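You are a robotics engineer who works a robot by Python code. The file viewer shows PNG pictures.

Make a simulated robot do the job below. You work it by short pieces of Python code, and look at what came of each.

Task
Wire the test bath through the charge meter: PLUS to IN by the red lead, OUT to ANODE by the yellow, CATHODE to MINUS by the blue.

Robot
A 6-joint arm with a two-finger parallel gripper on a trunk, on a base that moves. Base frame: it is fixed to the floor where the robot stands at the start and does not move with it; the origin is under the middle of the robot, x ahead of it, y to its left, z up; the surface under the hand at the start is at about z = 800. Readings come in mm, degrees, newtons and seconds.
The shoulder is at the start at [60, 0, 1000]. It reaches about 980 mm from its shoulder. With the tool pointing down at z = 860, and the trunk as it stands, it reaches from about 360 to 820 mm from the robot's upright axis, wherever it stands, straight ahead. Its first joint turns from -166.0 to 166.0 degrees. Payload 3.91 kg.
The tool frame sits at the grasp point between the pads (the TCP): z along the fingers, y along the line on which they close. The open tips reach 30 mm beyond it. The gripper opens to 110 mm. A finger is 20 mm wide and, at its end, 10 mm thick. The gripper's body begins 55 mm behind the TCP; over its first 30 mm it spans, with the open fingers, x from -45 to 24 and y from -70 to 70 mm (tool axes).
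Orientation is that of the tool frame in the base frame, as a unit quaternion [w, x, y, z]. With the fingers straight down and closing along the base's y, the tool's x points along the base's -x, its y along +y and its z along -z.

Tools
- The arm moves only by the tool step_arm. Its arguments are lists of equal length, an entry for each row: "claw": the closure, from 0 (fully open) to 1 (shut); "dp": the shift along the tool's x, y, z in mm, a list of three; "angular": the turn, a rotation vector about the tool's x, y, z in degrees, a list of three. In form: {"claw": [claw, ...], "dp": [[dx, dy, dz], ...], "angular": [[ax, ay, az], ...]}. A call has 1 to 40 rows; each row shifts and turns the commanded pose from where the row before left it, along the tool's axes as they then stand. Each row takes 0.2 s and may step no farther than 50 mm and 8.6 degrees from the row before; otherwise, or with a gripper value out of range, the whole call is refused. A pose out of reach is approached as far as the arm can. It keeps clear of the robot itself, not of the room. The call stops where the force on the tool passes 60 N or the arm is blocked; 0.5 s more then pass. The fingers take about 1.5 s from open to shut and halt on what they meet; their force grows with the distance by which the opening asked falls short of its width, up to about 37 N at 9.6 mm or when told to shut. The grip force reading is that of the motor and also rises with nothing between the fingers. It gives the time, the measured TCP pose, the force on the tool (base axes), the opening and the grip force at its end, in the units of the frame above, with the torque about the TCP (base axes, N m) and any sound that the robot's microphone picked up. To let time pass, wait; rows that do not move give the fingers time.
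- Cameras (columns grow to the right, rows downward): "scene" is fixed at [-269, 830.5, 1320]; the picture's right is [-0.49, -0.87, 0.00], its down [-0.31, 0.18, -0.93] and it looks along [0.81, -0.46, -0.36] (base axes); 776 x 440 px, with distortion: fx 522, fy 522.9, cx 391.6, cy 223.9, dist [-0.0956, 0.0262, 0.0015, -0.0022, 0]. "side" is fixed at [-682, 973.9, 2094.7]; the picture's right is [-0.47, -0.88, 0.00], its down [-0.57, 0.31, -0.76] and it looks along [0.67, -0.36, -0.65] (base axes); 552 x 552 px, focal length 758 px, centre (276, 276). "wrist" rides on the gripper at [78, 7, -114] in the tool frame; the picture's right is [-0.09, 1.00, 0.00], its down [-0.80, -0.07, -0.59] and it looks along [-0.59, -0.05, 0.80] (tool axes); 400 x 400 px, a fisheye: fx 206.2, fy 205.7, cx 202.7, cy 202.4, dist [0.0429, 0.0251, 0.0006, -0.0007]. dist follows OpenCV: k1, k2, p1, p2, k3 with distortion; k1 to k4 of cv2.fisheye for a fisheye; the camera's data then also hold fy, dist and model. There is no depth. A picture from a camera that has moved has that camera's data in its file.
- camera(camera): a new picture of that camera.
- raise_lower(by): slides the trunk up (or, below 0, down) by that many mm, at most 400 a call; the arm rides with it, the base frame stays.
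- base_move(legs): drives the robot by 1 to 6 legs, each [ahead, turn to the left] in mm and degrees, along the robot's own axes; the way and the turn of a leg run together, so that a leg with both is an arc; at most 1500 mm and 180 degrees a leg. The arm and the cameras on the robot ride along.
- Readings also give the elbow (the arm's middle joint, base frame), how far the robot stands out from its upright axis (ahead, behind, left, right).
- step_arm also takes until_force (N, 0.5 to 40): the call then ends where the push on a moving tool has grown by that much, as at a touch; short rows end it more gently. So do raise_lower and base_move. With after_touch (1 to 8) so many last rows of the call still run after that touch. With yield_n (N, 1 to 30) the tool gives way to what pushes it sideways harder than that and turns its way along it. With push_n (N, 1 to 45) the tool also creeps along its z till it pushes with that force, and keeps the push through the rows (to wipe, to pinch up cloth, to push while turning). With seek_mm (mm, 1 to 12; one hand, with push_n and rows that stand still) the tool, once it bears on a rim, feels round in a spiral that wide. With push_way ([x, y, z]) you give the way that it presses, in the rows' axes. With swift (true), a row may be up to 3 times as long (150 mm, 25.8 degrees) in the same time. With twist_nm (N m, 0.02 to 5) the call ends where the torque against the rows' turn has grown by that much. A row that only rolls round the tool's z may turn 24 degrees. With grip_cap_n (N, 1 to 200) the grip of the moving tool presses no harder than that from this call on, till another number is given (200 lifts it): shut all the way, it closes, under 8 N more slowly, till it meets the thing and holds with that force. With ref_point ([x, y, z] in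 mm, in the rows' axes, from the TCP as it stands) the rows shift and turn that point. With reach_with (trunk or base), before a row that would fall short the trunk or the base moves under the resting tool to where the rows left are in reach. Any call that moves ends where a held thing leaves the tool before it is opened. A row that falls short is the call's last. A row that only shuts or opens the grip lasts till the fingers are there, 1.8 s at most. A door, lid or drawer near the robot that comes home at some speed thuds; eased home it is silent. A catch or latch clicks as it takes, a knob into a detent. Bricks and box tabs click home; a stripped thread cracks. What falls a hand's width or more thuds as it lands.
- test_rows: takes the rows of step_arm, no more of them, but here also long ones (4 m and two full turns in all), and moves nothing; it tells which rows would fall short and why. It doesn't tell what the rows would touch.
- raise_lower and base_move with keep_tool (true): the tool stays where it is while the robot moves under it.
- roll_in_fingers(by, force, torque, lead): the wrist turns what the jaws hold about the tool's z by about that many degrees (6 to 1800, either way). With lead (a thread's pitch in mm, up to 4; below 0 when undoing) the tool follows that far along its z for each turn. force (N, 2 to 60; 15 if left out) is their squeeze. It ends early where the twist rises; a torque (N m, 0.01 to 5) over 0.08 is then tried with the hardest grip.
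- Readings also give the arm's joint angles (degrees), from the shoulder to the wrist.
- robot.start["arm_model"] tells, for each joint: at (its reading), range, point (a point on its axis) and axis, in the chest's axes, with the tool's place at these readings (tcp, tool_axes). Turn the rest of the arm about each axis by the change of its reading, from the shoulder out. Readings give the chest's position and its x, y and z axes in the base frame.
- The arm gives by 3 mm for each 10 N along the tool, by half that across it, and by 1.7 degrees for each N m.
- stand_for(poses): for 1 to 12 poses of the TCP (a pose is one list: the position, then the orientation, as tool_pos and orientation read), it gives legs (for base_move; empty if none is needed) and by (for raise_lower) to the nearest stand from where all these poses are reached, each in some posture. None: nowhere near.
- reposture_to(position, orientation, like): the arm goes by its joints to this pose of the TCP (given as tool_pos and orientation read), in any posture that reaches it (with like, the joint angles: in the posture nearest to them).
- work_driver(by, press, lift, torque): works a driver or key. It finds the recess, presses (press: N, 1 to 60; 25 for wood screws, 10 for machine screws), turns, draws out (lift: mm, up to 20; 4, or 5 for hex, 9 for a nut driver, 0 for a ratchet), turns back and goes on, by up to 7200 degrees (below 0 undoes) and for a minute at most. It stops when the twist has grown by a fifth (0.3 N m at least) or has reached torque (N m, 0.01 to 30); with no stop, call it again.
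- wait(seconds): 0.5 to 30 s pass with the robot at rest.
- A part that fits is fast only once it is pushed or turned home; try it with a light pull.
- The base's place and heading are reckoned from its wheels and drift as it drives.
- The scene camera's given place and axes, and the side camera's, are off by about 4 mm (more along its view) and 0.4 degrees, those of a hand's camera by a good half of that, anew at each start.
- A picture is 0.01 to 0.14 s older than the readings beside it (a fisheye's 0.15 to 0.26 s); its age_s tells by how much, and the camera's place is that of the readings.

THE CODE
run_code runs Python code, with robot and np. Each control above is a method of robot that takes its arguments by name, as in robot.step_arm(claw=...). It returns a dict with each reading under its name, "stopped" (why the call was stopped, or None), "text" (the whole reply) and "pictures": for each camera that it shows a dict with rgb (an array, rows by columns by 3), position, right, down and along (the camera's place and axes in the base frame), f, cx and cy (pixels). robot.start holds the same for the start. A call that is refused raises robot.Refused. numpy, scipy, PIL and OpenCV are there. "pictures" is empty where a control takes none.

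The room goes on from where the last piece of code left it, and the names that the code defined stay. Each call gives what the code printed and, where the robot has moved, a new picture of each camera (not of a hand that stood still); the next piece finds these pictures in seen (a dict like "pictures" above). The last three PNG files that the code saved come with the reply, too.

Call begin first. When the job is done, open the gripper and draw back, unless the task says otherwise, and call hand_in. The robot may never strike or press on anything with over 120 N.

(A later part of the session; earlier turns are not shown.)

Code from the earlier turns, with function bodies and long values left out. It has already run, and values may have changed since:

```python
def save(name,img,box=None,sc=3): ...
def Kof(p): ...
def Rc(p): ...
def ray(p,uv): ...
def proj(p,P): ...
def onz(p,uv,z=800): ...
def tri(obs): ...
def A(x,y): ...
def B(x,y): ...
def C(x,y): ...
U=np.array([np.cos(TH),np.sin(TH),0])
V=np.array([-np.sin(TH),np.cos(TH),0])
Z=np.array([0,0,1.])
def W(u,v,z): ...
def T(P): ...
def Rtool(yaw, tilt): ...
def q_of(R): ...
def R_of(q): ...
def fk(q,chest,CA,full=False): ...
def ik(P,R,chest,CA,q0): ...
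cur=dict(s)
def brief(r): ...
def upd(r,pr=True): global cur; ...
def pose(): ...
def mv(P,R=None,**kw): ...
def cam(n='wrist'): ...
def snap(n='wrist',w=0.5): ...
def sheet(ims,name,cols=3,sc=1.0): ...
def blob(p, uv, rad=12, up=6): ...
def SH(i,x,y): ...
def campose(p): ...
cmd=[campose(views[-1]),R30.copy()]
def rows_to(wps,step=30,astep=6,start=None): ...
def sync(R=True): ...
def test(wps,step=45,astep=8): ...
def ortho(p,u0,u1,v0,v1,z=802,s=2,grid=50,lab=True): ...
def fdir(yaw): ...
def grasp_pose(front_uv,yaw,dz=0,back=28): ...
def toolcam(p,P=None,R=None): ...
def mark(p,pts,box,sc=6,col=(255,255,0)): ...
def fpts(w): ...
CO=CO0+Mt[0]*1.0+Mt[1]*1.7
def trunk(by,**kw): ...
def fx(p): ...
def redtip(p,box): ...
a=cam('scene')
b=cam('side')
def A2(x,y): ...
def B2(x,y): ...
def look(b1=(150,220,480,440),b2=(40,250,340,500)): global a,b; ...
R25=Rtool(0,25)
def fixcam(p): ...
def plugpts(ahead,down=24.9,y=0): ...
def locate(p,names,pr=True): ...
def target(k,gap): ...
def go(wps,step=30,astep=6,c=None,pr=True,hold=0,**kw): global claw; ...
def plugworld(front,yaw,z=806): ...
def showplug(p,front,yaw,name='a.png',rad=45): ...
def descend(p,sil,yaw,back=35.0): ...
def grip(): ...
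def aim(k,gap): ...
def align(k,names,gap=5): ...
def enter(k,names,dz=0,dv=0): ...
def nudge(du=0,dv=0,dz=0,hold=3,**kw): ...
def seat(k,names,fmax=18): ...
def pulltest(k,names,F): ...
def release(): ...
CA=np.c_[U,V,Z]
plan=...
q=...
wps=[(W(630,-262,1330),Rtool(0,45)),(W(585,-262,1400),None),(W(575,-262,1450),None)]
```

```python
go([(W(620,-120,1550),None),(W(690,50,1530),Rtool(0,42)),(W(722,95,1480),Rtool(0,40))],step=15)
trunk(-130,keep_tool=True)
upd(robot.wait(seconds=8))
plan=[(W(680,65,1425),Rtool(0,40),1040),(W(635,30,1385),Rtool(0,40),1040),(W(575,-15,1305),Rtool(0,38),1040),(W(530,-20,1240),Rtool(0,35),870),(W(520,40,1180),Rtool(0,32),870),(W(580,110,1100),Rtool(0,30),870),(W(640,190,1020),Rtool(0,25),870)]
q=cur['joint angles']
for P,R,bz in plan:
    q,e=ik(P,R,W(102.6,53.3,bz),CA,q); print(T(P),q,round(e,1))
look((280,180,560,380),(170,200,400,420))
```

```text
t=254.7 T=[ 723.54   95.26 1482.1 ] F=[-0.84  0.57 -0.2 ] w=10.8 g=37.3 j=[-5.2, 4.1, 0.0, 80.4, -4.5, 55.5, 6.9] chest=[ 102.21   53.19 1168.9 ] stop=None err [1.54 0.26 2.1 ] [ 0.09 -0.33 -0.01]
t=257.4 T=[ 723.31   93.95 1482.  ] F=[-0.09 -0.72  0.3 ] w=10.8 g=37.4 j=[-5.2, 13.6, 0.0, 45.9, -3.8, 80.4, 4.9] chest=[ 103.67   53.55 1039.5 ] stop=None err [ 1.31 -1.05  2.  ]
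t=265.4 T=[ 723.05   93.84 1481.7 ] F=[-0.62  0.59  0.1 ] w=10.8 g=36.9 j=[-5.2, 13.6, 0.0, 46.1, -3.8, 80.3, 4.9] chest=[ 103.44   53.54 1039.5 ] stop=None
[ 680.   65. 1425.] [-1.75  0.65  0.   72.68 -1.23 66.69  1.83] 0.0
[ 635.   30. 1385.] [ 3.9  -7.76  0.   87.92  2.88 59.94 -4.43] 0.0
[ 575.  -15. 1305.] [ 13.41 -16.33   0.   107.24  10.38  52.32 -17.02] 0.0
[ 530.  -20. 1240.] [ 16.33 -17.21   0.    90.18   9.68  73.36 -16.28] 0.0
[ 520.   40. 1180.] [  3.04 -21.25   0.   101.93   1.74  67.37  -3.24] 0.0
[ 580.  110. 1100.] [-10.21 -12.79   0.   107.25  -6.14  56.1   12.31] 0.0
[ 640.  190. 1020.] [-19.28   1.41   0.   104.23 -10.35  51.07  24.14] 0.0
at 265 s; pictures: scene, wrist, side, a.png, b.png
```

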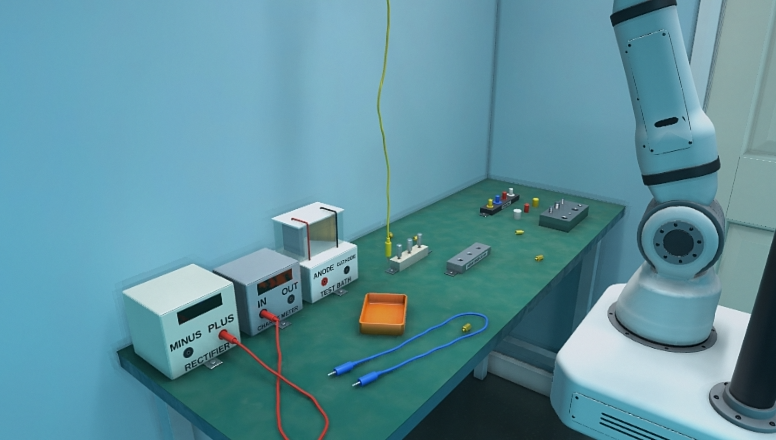

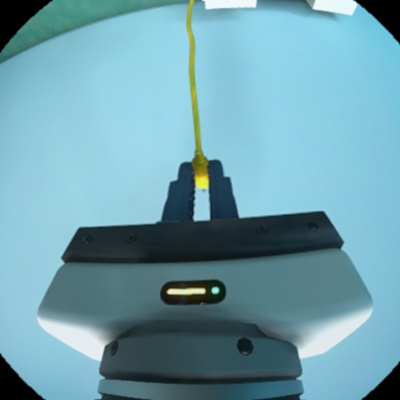

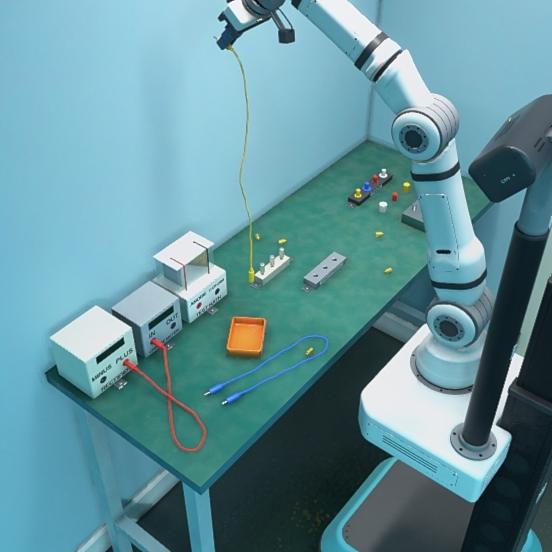

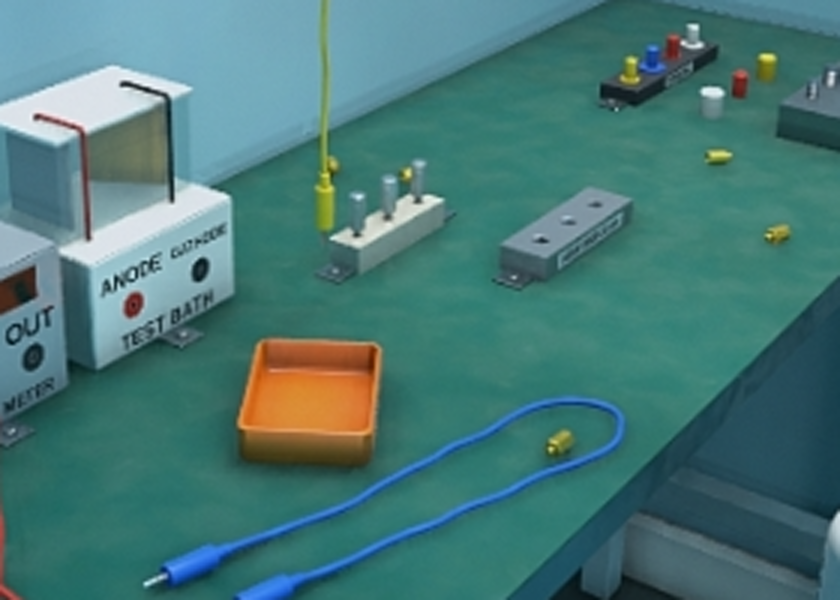

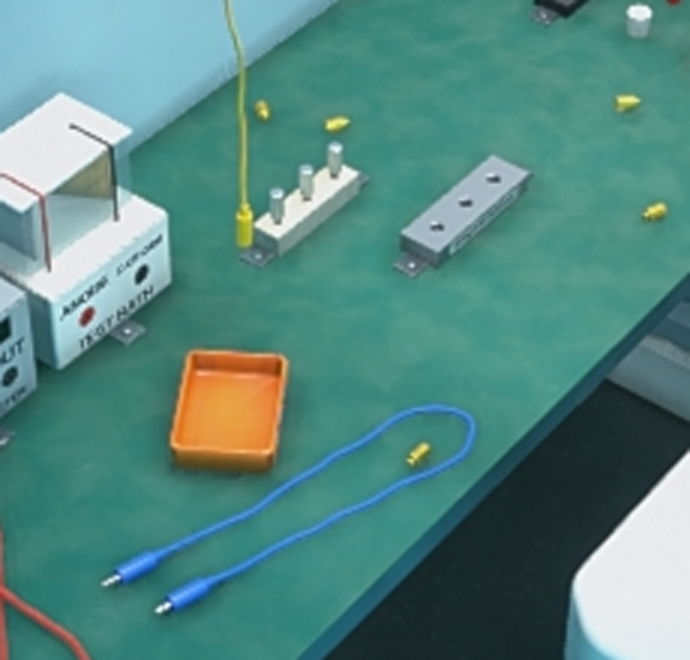

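```python
print(T(tri([(fx(a),(280+324.5/3-.33,180+230/3-.33)),(fx(b),(170+244/3-.33,200+246/3-.33))])[0]))
go([(W(722,92,1438),None),(W(675,68,1422),None),(W(625,35,1382),None),(W(570,-5,1310),Rtool(0,38))],step=10)
upd(robot.wait(seconds=1))
look((280,180,560,380),(170,200,400,420))
```

```text
[679.65  97.54 861.36]
t=271.7 T=[ 570.32   -4.39 1311.4 ] F=[-0.44  0.51 -0.9 ] w=10.8 g=37.0 j=[12.1, -17.2, 0.0, 106.7, 9.0, 53.3, -14.7] chest=[ 103.44   53.54 1039.5 ] stop=None err [0.32 0.61 1.4 ] [-0.12 -0.14 -0.03]
t=272.8 T=[ 569.93   -4.55 1311.6 ] F=[-0.01 -0.54 -0.7 ] w=10.8 g=36.6 j=[12.1, -17.2, 0.0, 106.7, 9.0, 53.3, -14.7] chest=[ 103.31   53.48 1039.5 ] stop=None
at 273 s; pictures: scene, wrist, side, a.png, b.png
```

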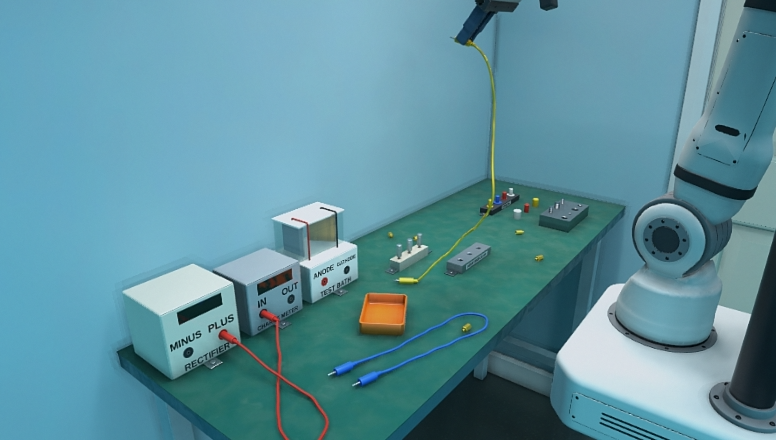

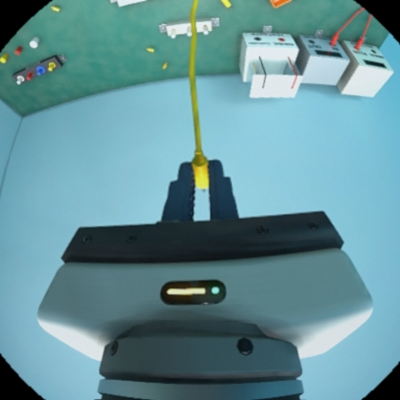

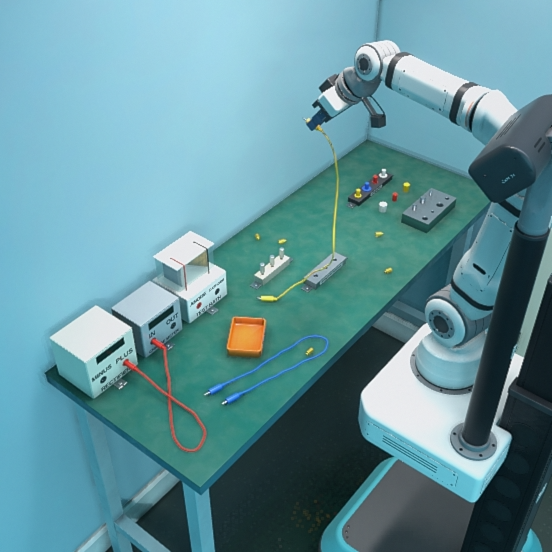

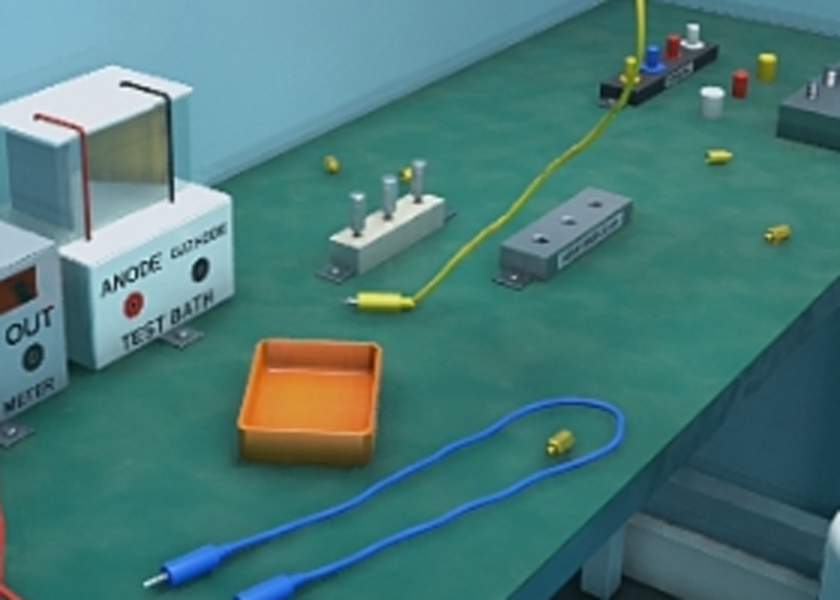

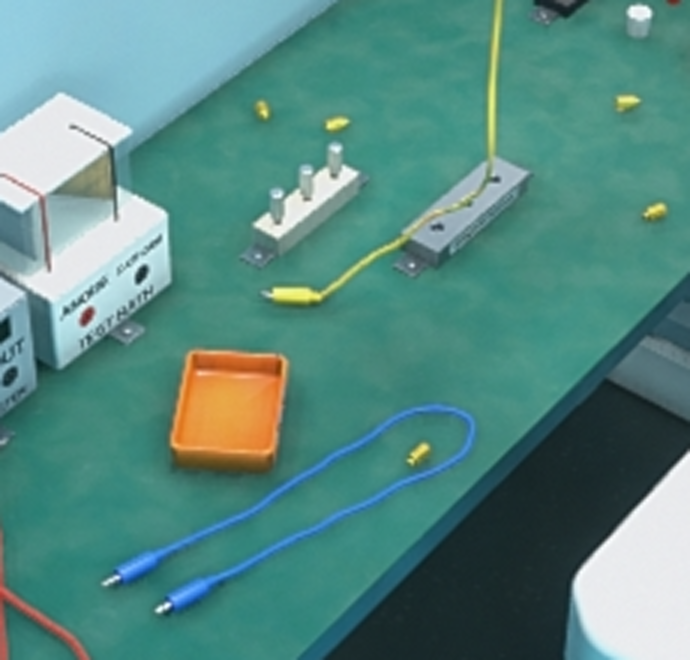

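```python
trunk(-170,keep_tool=True)
go([(W(555,-25,1240),Rtool(0,35)),(W(560,10,1170),Rtool(0,32))],step=10)
upd(robot.wait(seconds=1))
look((280,180,580,400),(170,200,420,420))
```

```text
t=276.4 T=[ 569.93   -4.55 1312.3 ] F=[-0.13 -0.05 -1.2 ] w=10.8 g=37.1 j=[12.1, -8.7, 0.0, 71.5, 7.3, 79.9, -10.5] chest=[102.24  52.75 869.4 ] stop=None err [-0.07  0.45  2.3 ]
t=280.0 T=[ 560.41   11.66 1172.3 ] F=[ 0.07 -0.35 -0.4 ] w=10.8 g=36.9 j=[9.1, -15.5, 0.0, 98.8, 5.3, 65.2, -9.5] chest=[102.33  52.71 869.5 ] stop=None err [0.41 1.66 2.3 ] [-0.17  0.21  0.01]
t=281.1 T=[ 560.56   12.03 1172.3 ] F=[-0.73 -1.21 -0.2 ] w=10.8 g=36.7 j=[9.0, -15.5, 0.0, 98.8, 5.3, 65.2, -9.5] chest=[102.24  52.75 869.5 ] stop=None
at 281 s; pictures: scene, wrist, side, a.png, b.png
```

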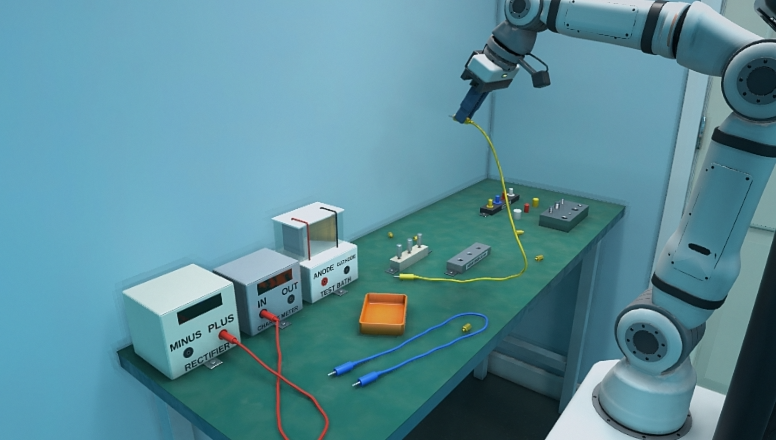

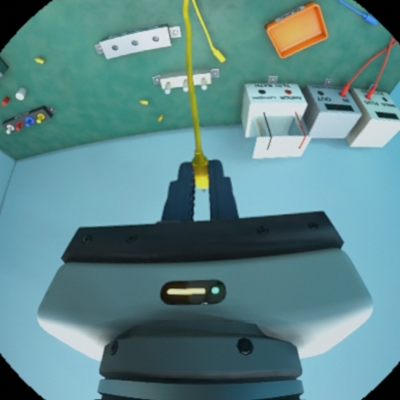

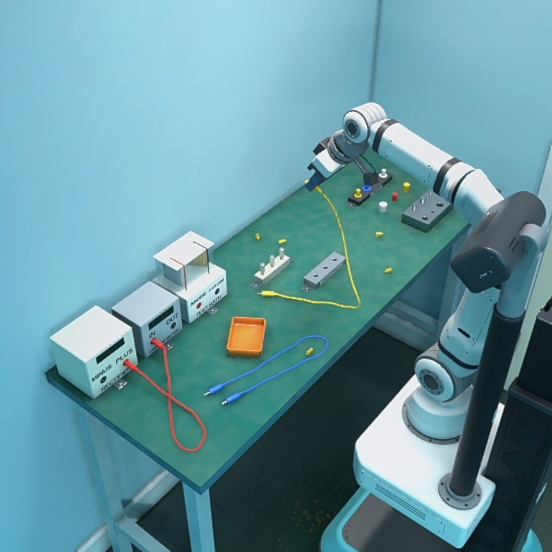

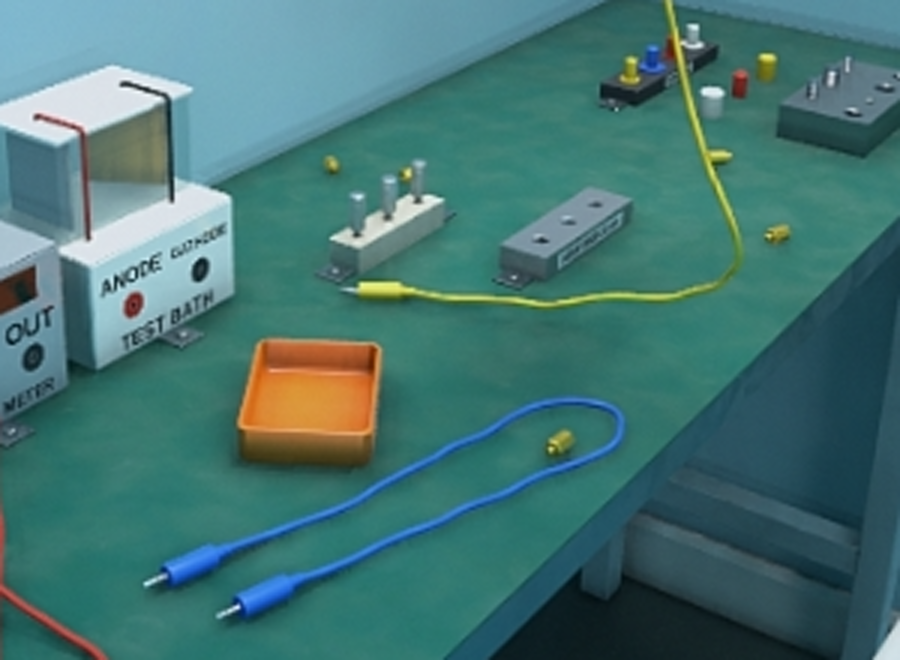

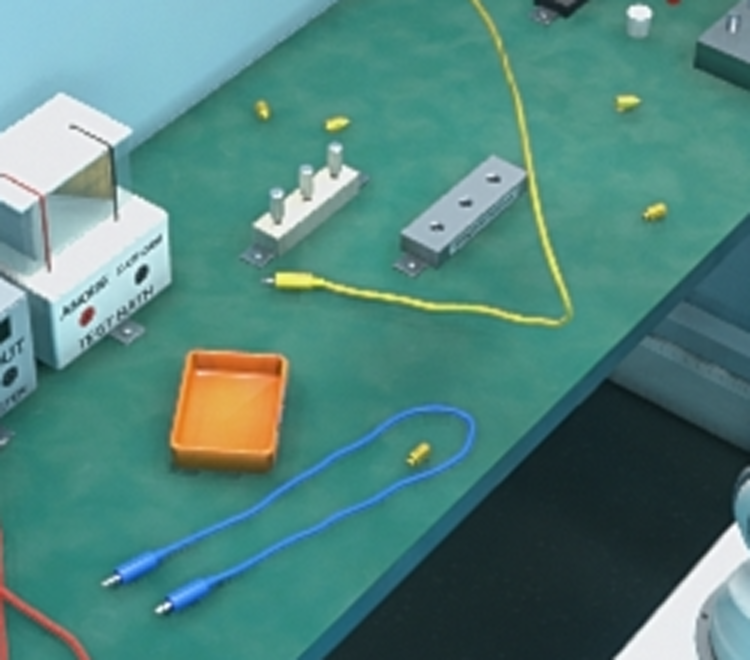

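```python
go([(W(640,100,1110),Rtool(0,28)),(W(680,210,1020),R25)],step=10)
upd(robot.wait(seconds=1))
look((280,180,580,400),(170,200,420,420))
```

```text
t=289.9 T=[ 681.82  208.9  1022.4 ] F=[0.17 0.15 0.3 ] w=10.8 g=37.1 j=[-19.4, 7.6, 0.0, 96.6, -10.4, 52.2, 24.3] chest=[102.41  52.89 869.5 ] stop=None err [ 1.82 -1.1   2.4 ] [-0.13 -0.38  0.09]
t=290.9 T=[ 682.05  208.91 1022.3 ] F=[ 0.24 -0.21 -1.  ] w=10.8 g=37.0 j=[-19.4, 7.8, 0.0, 96.3, -10.4, 52.7, 24.3] chest=[102.37  52.8  869.5 ] stop=None
at 291 s; pictures: scene, wrist, side, a.png, b.png
```

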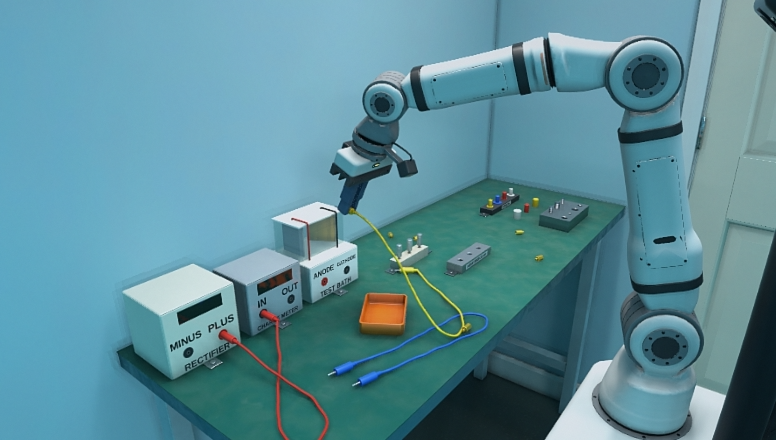

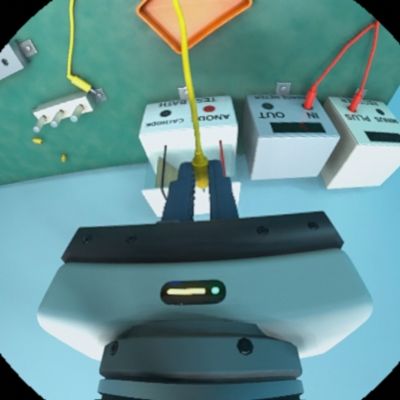

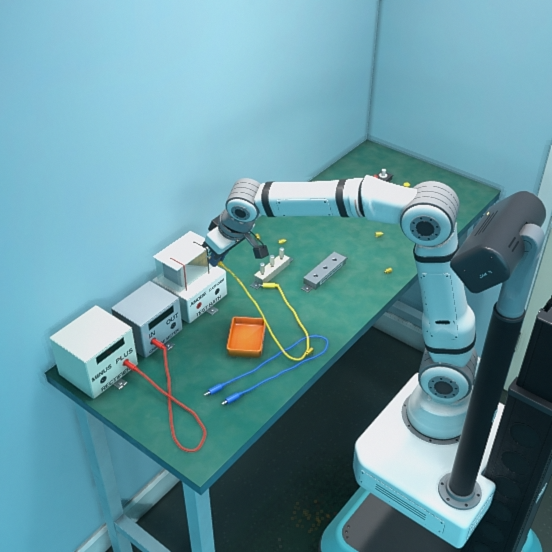

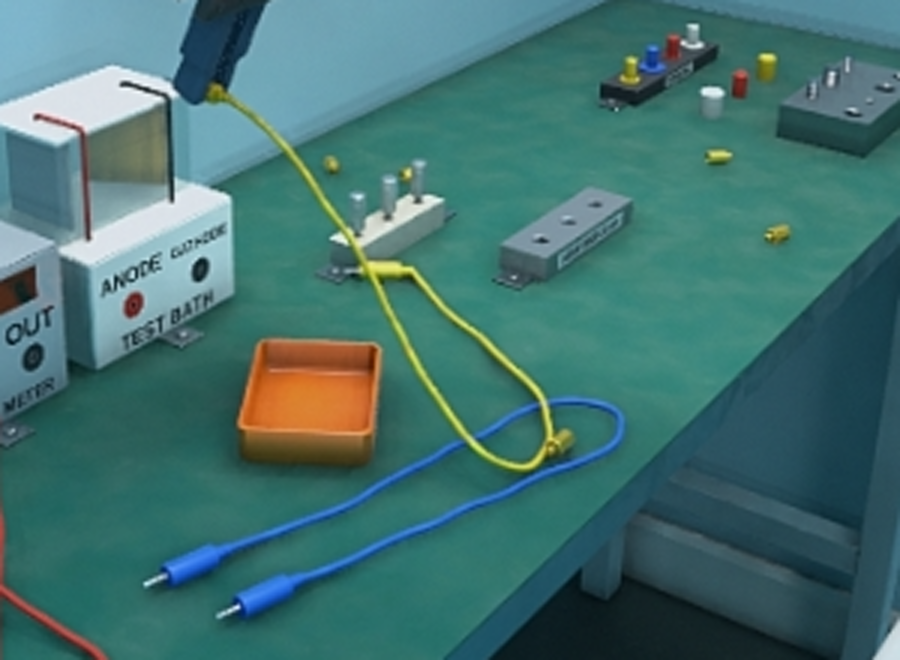

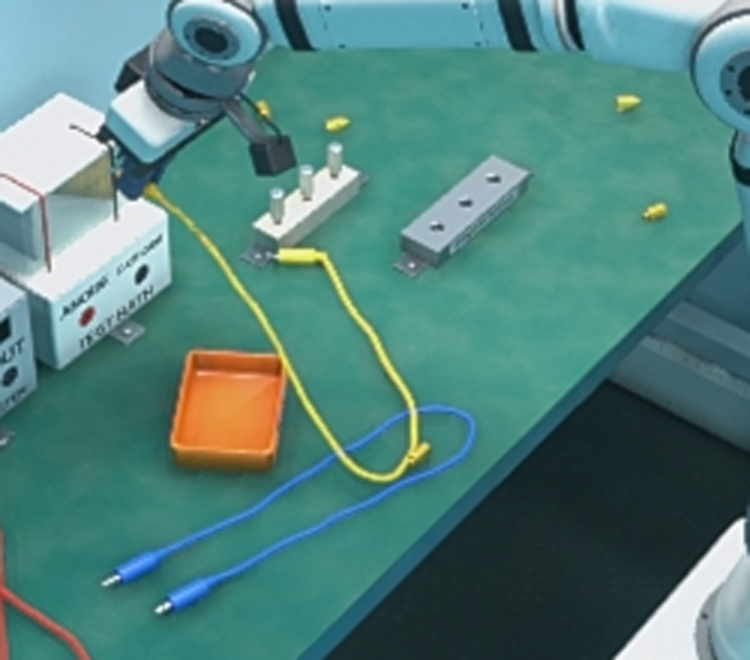

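```python
def colpts(p,col,box):
    im=p['rgb'].astype(int); r,g,bb=im[...,0],im[...,1],im[...,2]
    if col=='y': m=(r>110)&(g>110)&(bb<0.62*g)&(r>0.75*g)&(r<1.2*g)
    if col=='b': m=(bb>140)&(r<0.45*bb)&(g<0.66*bb)
    mm=np.zeros_like(m);mm[box[1]:box[3],box[0]:box[2]]=1
    return m&mm
def epi(pa,uv,pb,mask):
    d=ray(pa,uv); ts=np.arange(500,1400,1.0); X=pa['position']+ts[:,None]*d
    uv2=proj(pb,X); x=np.round(uv2).astype(int); ok=(x[:,0]>=0)&(x[:,0]<mask.shape[1])&(x[:,1]>=0)&(x[:,1]<mask.shape[0])
    hit=np.zeros(len(ts),bool); hit[ok]=mask[x[ok,1],x[ok,0]]
    idx=np.where(hit&(X[:,2]>785))[0]
    if not len(idx): return []
    gs=np.split(idx,np.where(np.diff(idx)>3)[0]+1)
    return [np.round(T(X[g].mean(0))) for g in gs]
mb=colpts(b,'y',(200,240,350,400))
for uv in [(300,170),(380,290),(420,375),(470,440),(520,467),(549,425),(520,372),(470,330),(415,274),(366,269)]:
    print(uv,epi(fx(a),(280+(uv[0]+.5)/3-.5,180+(uv[1]+.5)/3-.5),fx(b),mb))
save('a.png',a['rgb'],(400,280,510,360),9); save('b.png',b['rgb'],(260,310,340,380),10)
```

```text
(300, 170) [array([600., 217., 966.])]
(380, 290) [array([540., 219., 906.])]
(420, 375) [array([515., 212., 855.])]
(470, 440) [array([479., 211., 824.])]
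(520, 467) [array([465., 175., 792.])]
(549, 425) [array([431., 206., 850.]), array([449., 172., 826.])]
(520, 372) [array([399., 296., 936.]), array([504., 115., 817.]), array([513.,  99., 807.])]
(470, 330) [array([427., 298., 951.]), array([571.,  70., 806.])]
(415, 274) [array([474., 279., 960.]), array([640.,  38., 816.])]
(366, 269) [array([553., 215., 914.]), array([687.,  34., 804.]), array([704.,  12., 790.])]
at 291 s; pictures: a.png, b.png
```

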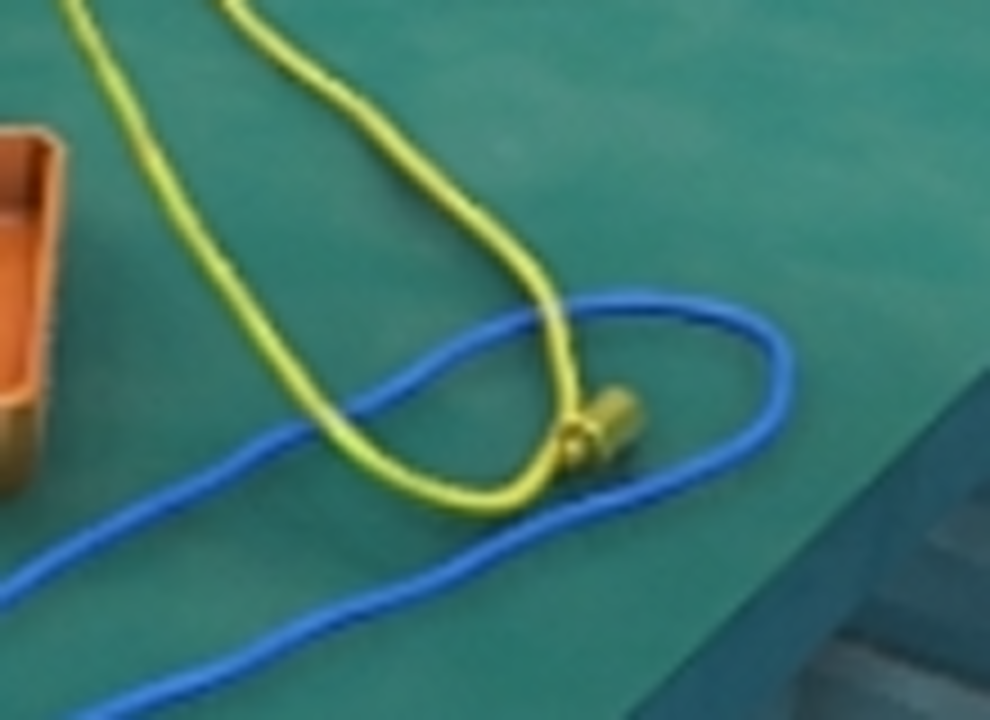

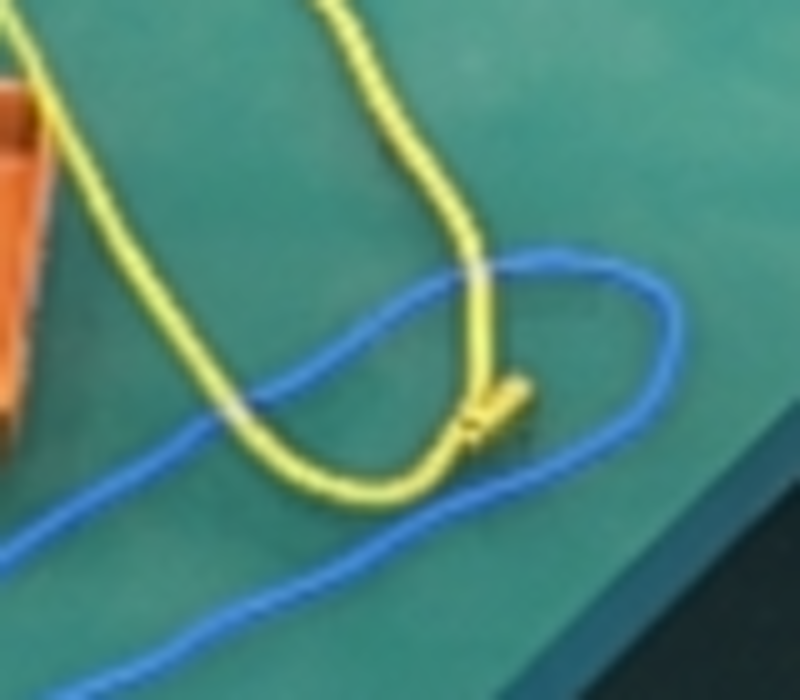

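```python
go([(W(715,215,1065),Rtool(0,28)),(W(715,200,1130),Rtool(0,32))],step=7)
upd(robot.wait(seconds=1))
look((280,180,580,400),(170,200,420,420))
```

```text
t=295.2 T=[ 717.08  200.34 1130.9 ] F=[ 0.04  0.09 -1.  ] w=10.8 g=36.7 j=[-17.7, 9.2, 0.0, 79.4, -10.4, 61.3, 20.6] chest=[102.37  52.8  869.5 ] stop=None err [2.08 0.34 0.9 ] [-0.33  0.3  -0.06]
t=296.3 T=[ 717.37  200.76 1131.  ] F=[-0.79 -0.32  0.4 ] w=10.8 g=37.5 j=[-17.8, 9.2, 0.0, 79.3, -10.4, 61.4, 20.6] chest=[102.37  52.8  869.5 ] stop=None
at 296 s; pictures: scene, wrist, side, a.png, b.png
```

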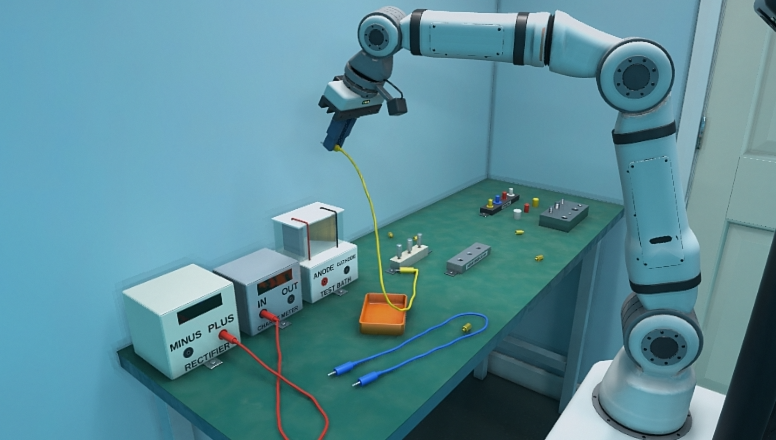

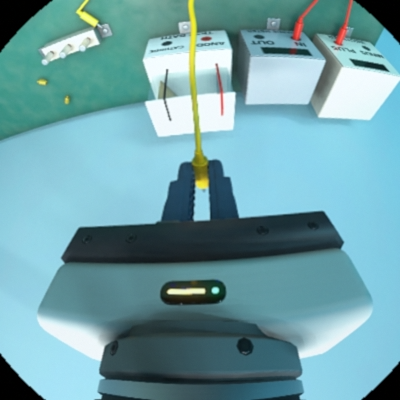

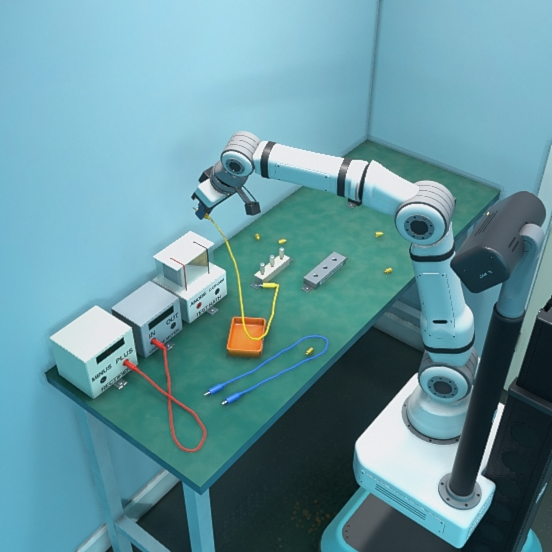

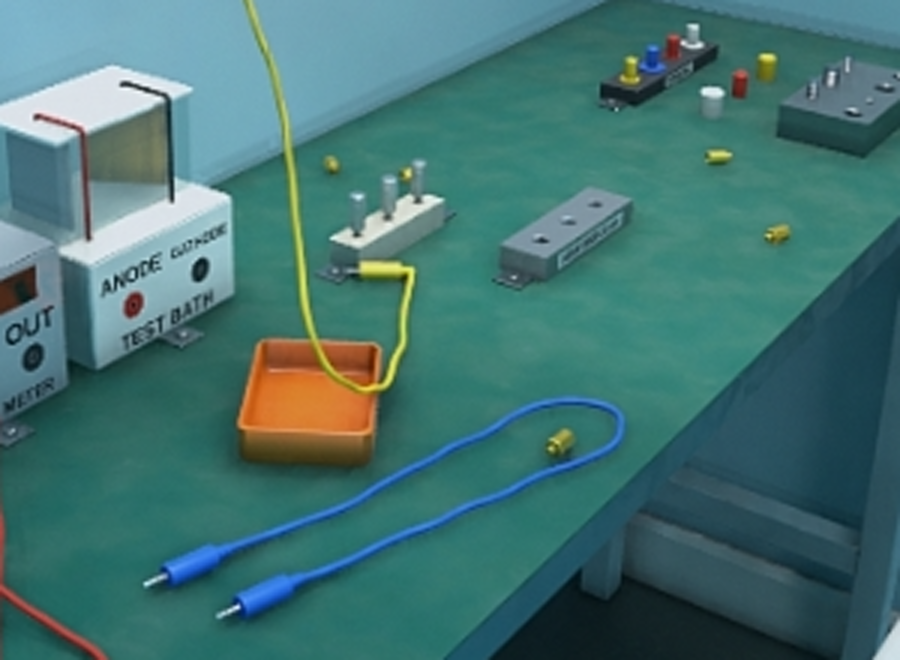

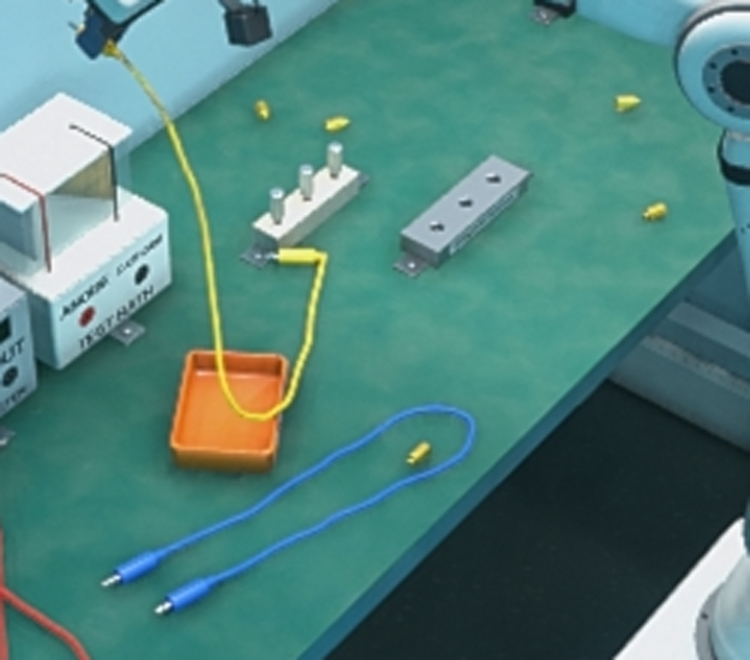

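```python
go([(W(690,140,1230),Rtool(0,36))],step=10)
trunk(100)
go([(W(680,85,1350),Rtool(0,40))],step=10)
trunk(100)
trunk(70)
upd(robot.wait(seconds=4))
look((280,180,580,400),(170,200,420,420))
```

```text
t=299.0 T=[ 692.26  140.59 1233.2 ] F=[-0.27 -0.64 -0.4 ] w=10.8 g=37.5 j=[-11.5, 4.7, 0.0, 70.2, -7.1, 69.8, 12.1] chest=[102.33  52.71 869.5 ] stop=None err [2.26 0.59 3.2 ] [-0.32  0.05 -0.06]
t=300.9 T=[ 691.16  140.29 1332.5 ] F=[-1.2   0.51 -0.6 ] w=10.8 g=37.0 j=[-11.5, 4.7, 0.0, 70.0, -7.2, 70.1, 12.2] chest=[103.55  54.04 968.9 ] stop=None err [1.16 0.29 2.5 ]
t=302.7 T=[ 682.24   84.98 1350.8 ] F=[ 0.66  0.26 -0.9 ] w=10.8 g=36.6 j=[-4.3, 1.0, 0.0, 72.5, -3.2, 66.5, 4.9] chest=[103.64  54.   968.9 ] stop=None err [ 2.24 -0.02  0.8 ] [-0.07  0.    0.07]
t=304.6 T=[ 683.01   85.52 1452.  ] F=[-0.92  0.39  0.1 ] w=10.8 g=37.1 j=[-4.3, 1.1, 0.0, 72.7, -3.2, 66.3, 4.9] chest=[ 101.66   52.67 1069.9 ] stop=None err [3.01 0.52 2.  ]
t=306.1 T=[ 683.18   85.67 1522.1 ] F=[ 0.77  0.54 -0.3 ] w=10.8 g=36.9 j=[-4.3, 1.1, 0.0, 72.2, -3.2, 66.7, 5.0] chest=[ 102.29   53.38 1137.3 ] stop=None err [3.18 0.67 2.1 ]
t=310.2 T=[ 683.28   85.63 1522.3 ] F=[ 0.51 -0.33 -0.3 ] w=10.8 g=37.2 j=[-4.3, 1.2, 0.0, 72.2, -3.2, 66.7, 4.9] chest=[ 102.29   53.38 1137.4 ] stop=None
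at 310 s; pictures: scene, wrist, side, a.png, b.png
```

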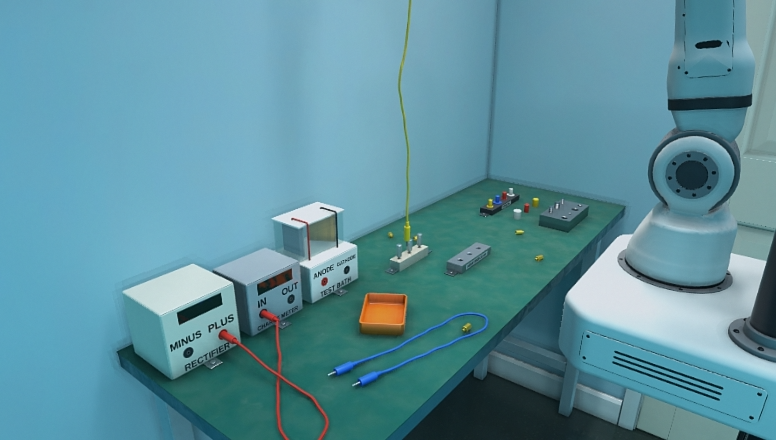

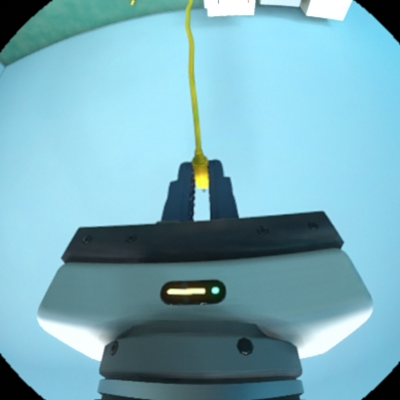

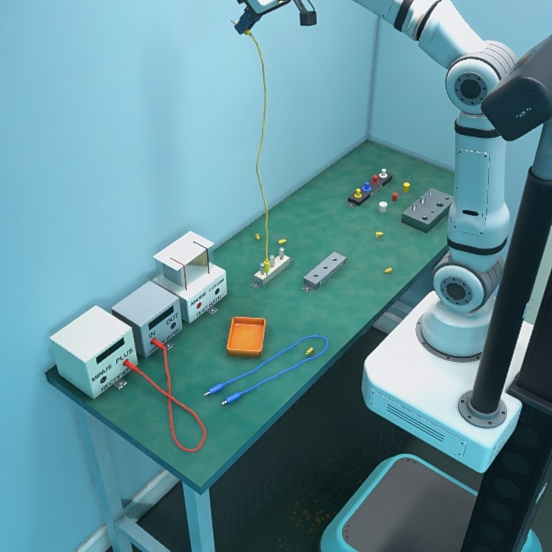

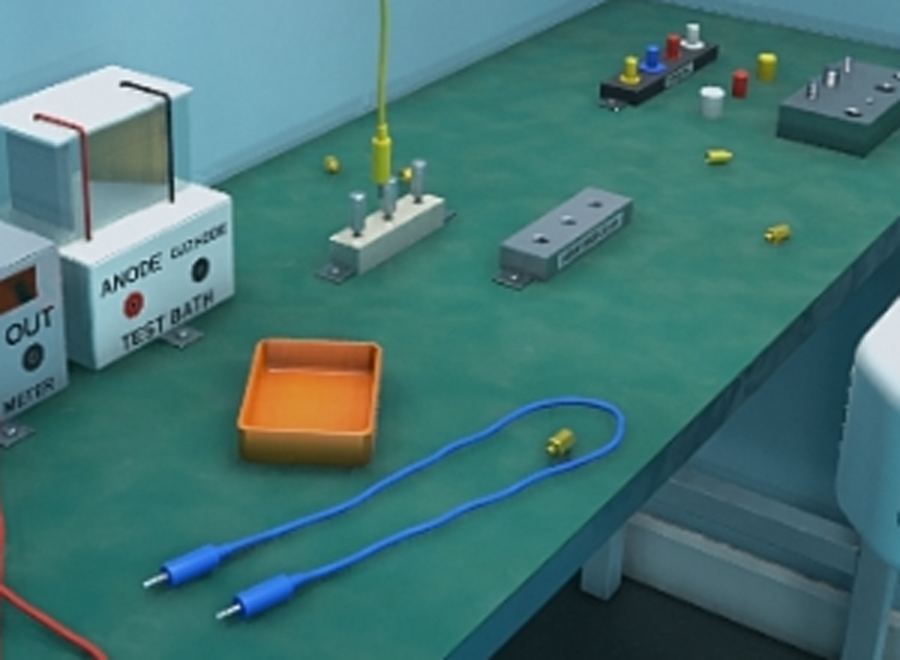

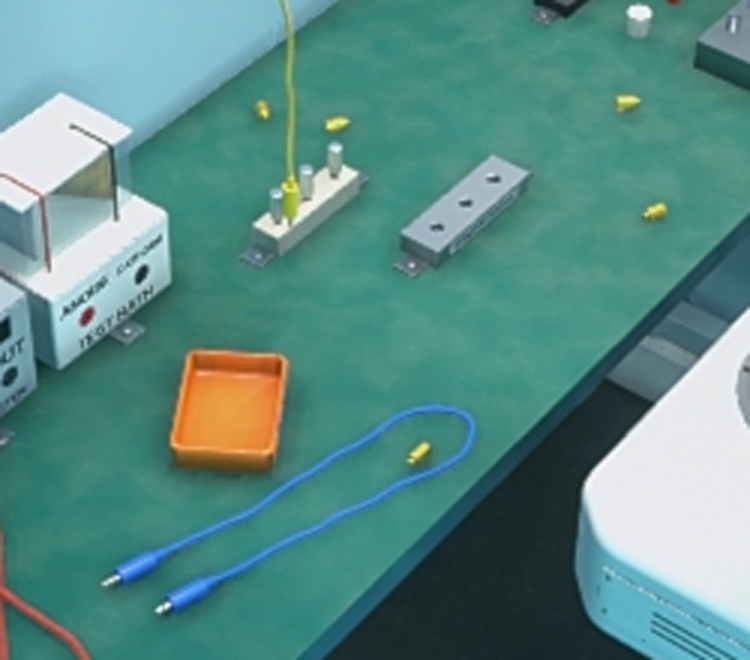

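```python
trunk(42,keep_tool=True)
wps=[(W(665,300,1520),Rtool(0,45)),(W(700,500,1500),Rtool(0,50)),(W(715,522,1475),Rtool(0,50))]
test(wps)
go(wps,step=14)
upd(robot.wait(seconds=8))
look((130,240,430,440),(60,280,300,500))
```

```text
t=311.5 T=[ 683.17   85.13 1522.  ] F=[-0.    0.76  1.2 ] w=10.8 g=36.9 j=[-4.3, -1.0, 0.0, 81.7, -3.4, 59.4, 5.4] chest=[ 101.92   53.53 1180.4 ] stop=None err [3.17 0.13 2.  ]
every row is in reach
t=318.9 T=[ 717.64  521.56 1476.8 ] F=[ 1.18  0.48 -0.4 ] w=10.8 g=36.7 j=[-49.2, 36.2, 0.0, 39.5, -37.8, 71.5, 51.2] chest=[ 101.96   53.62 1180.5 ] stop=None err [ 2.64 -0.44  1.8 ] [0.01 0.41 0.13]
t=327.0 T=[ 717.21  521.31 1476.7 ] F=[0.62 0.17 0.  ] w=10.8 g=37.7 j=[-49.2, 36.0, 0.0, 39.8, -37.8, 71.4, 51.3] chest=[ 101.96   53.62 1180.5 ] stop=None
at 327 s; pictures: scene, wrist, side, a.png, b.png
```

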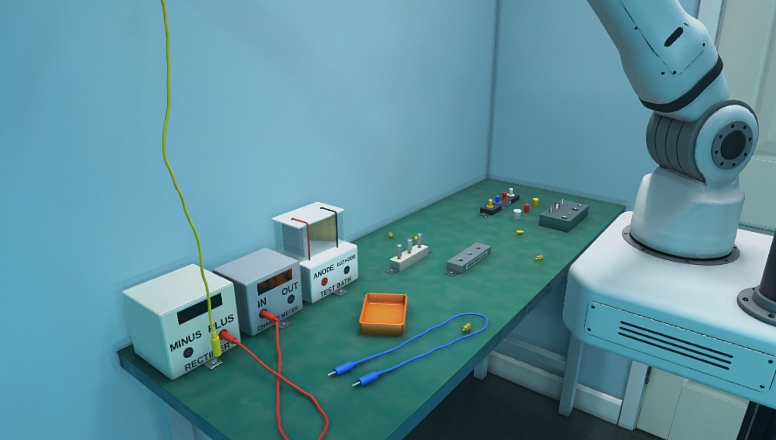

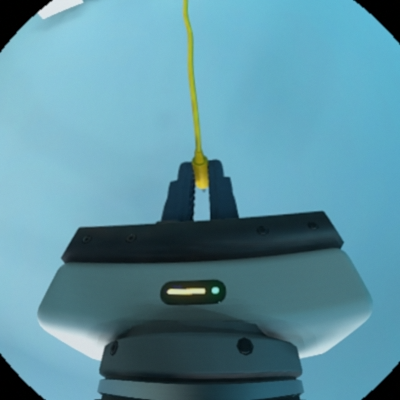

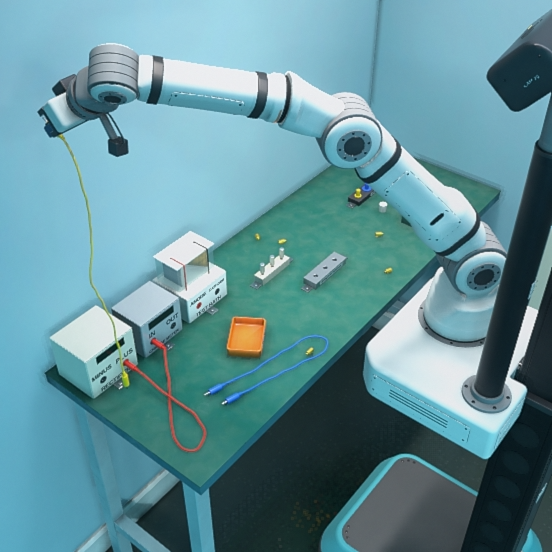

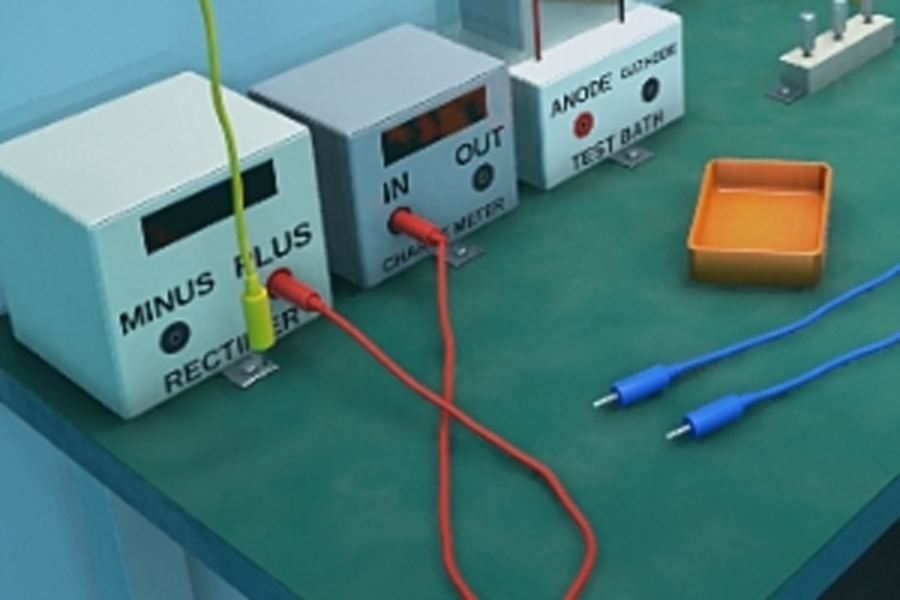

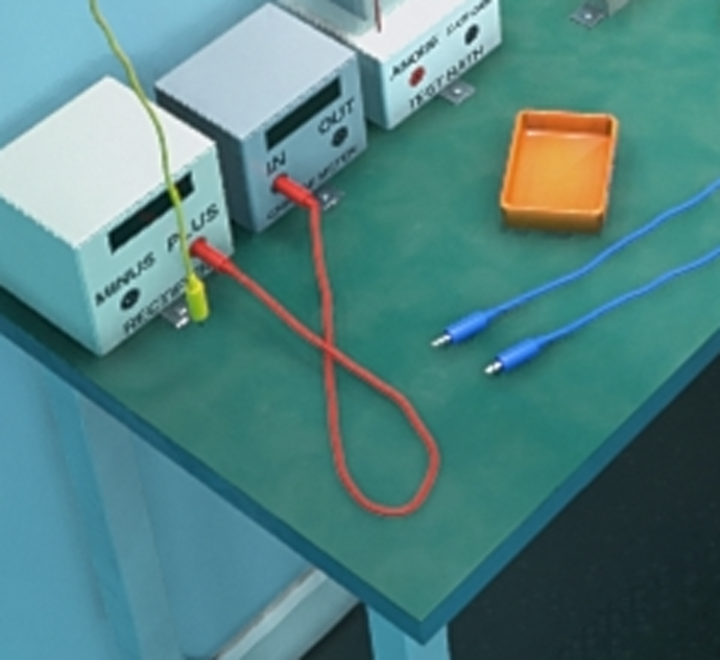

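```python
go([(W(712,522,1438),None),(W(655,524,1422),None),(W(595,524,1382),Rtool(0,45)),(W(530,520,1310),Rtool(0,40))],step=10)
trunk(-160,keep_tool=True)
go([(W(520,500,1240),Rtool(0,38))],step=10)
upd(robot.wait(seconds=1))
look((130,240,430,440),(60,280,300,500))
```

```text
t=333.0 T=[ 531.68  520.86 1313.4 ] F=[-0.75 -0.23  0.3 ] w=10.8 g=36.4 j=[-62.5, 18.1, 0.0, 89.9, -41.6, 58.9, 81.1] chest=[ 101.96   53.62 1180.5 ] stop=None err [1.68 0.86 3.4 ] [-0.05  0.14  0.21]
t=335.9 T=[ 531.6   520.68 1313.9 ] F=[-0.63  0.05 -0.2 ] w=10.8 g=36.7 j=[-62.5, 18.2, 0.0, 65.0, -35.5, 78.5, 64.5] chest=[ 102.66   53.22 1020.8 ] stop=None err [1.6  0.68 3.9 ]
t=338.0 T=[ 521.2  500.  1244. ] F=[-0.23 -0.55 -0.7 ] w=10.8 g=37.0 j=[-62.0, 13.8, 0.0, 81.3, -35.5, 69.2, 70.6] chest=[ 102.56   53.26 1020.9 ] stop=None err [ 1.2 -0.   4. ] [-0.01  0.12  0.07]
t=339.1 T=[ 521.49  499.66 1243.8 ] F=[-0.03  0.45 -0.2 ] w=10.8 g=36.7 j=[-61.9, 13.7, 0.0, 81.4, -35.3, 69.0, 70.6] chest=[ 102.52   53.17 1020.9 ] stop=None
at 339 s; pictures: scene, wrist, side, a.png, b.png
```

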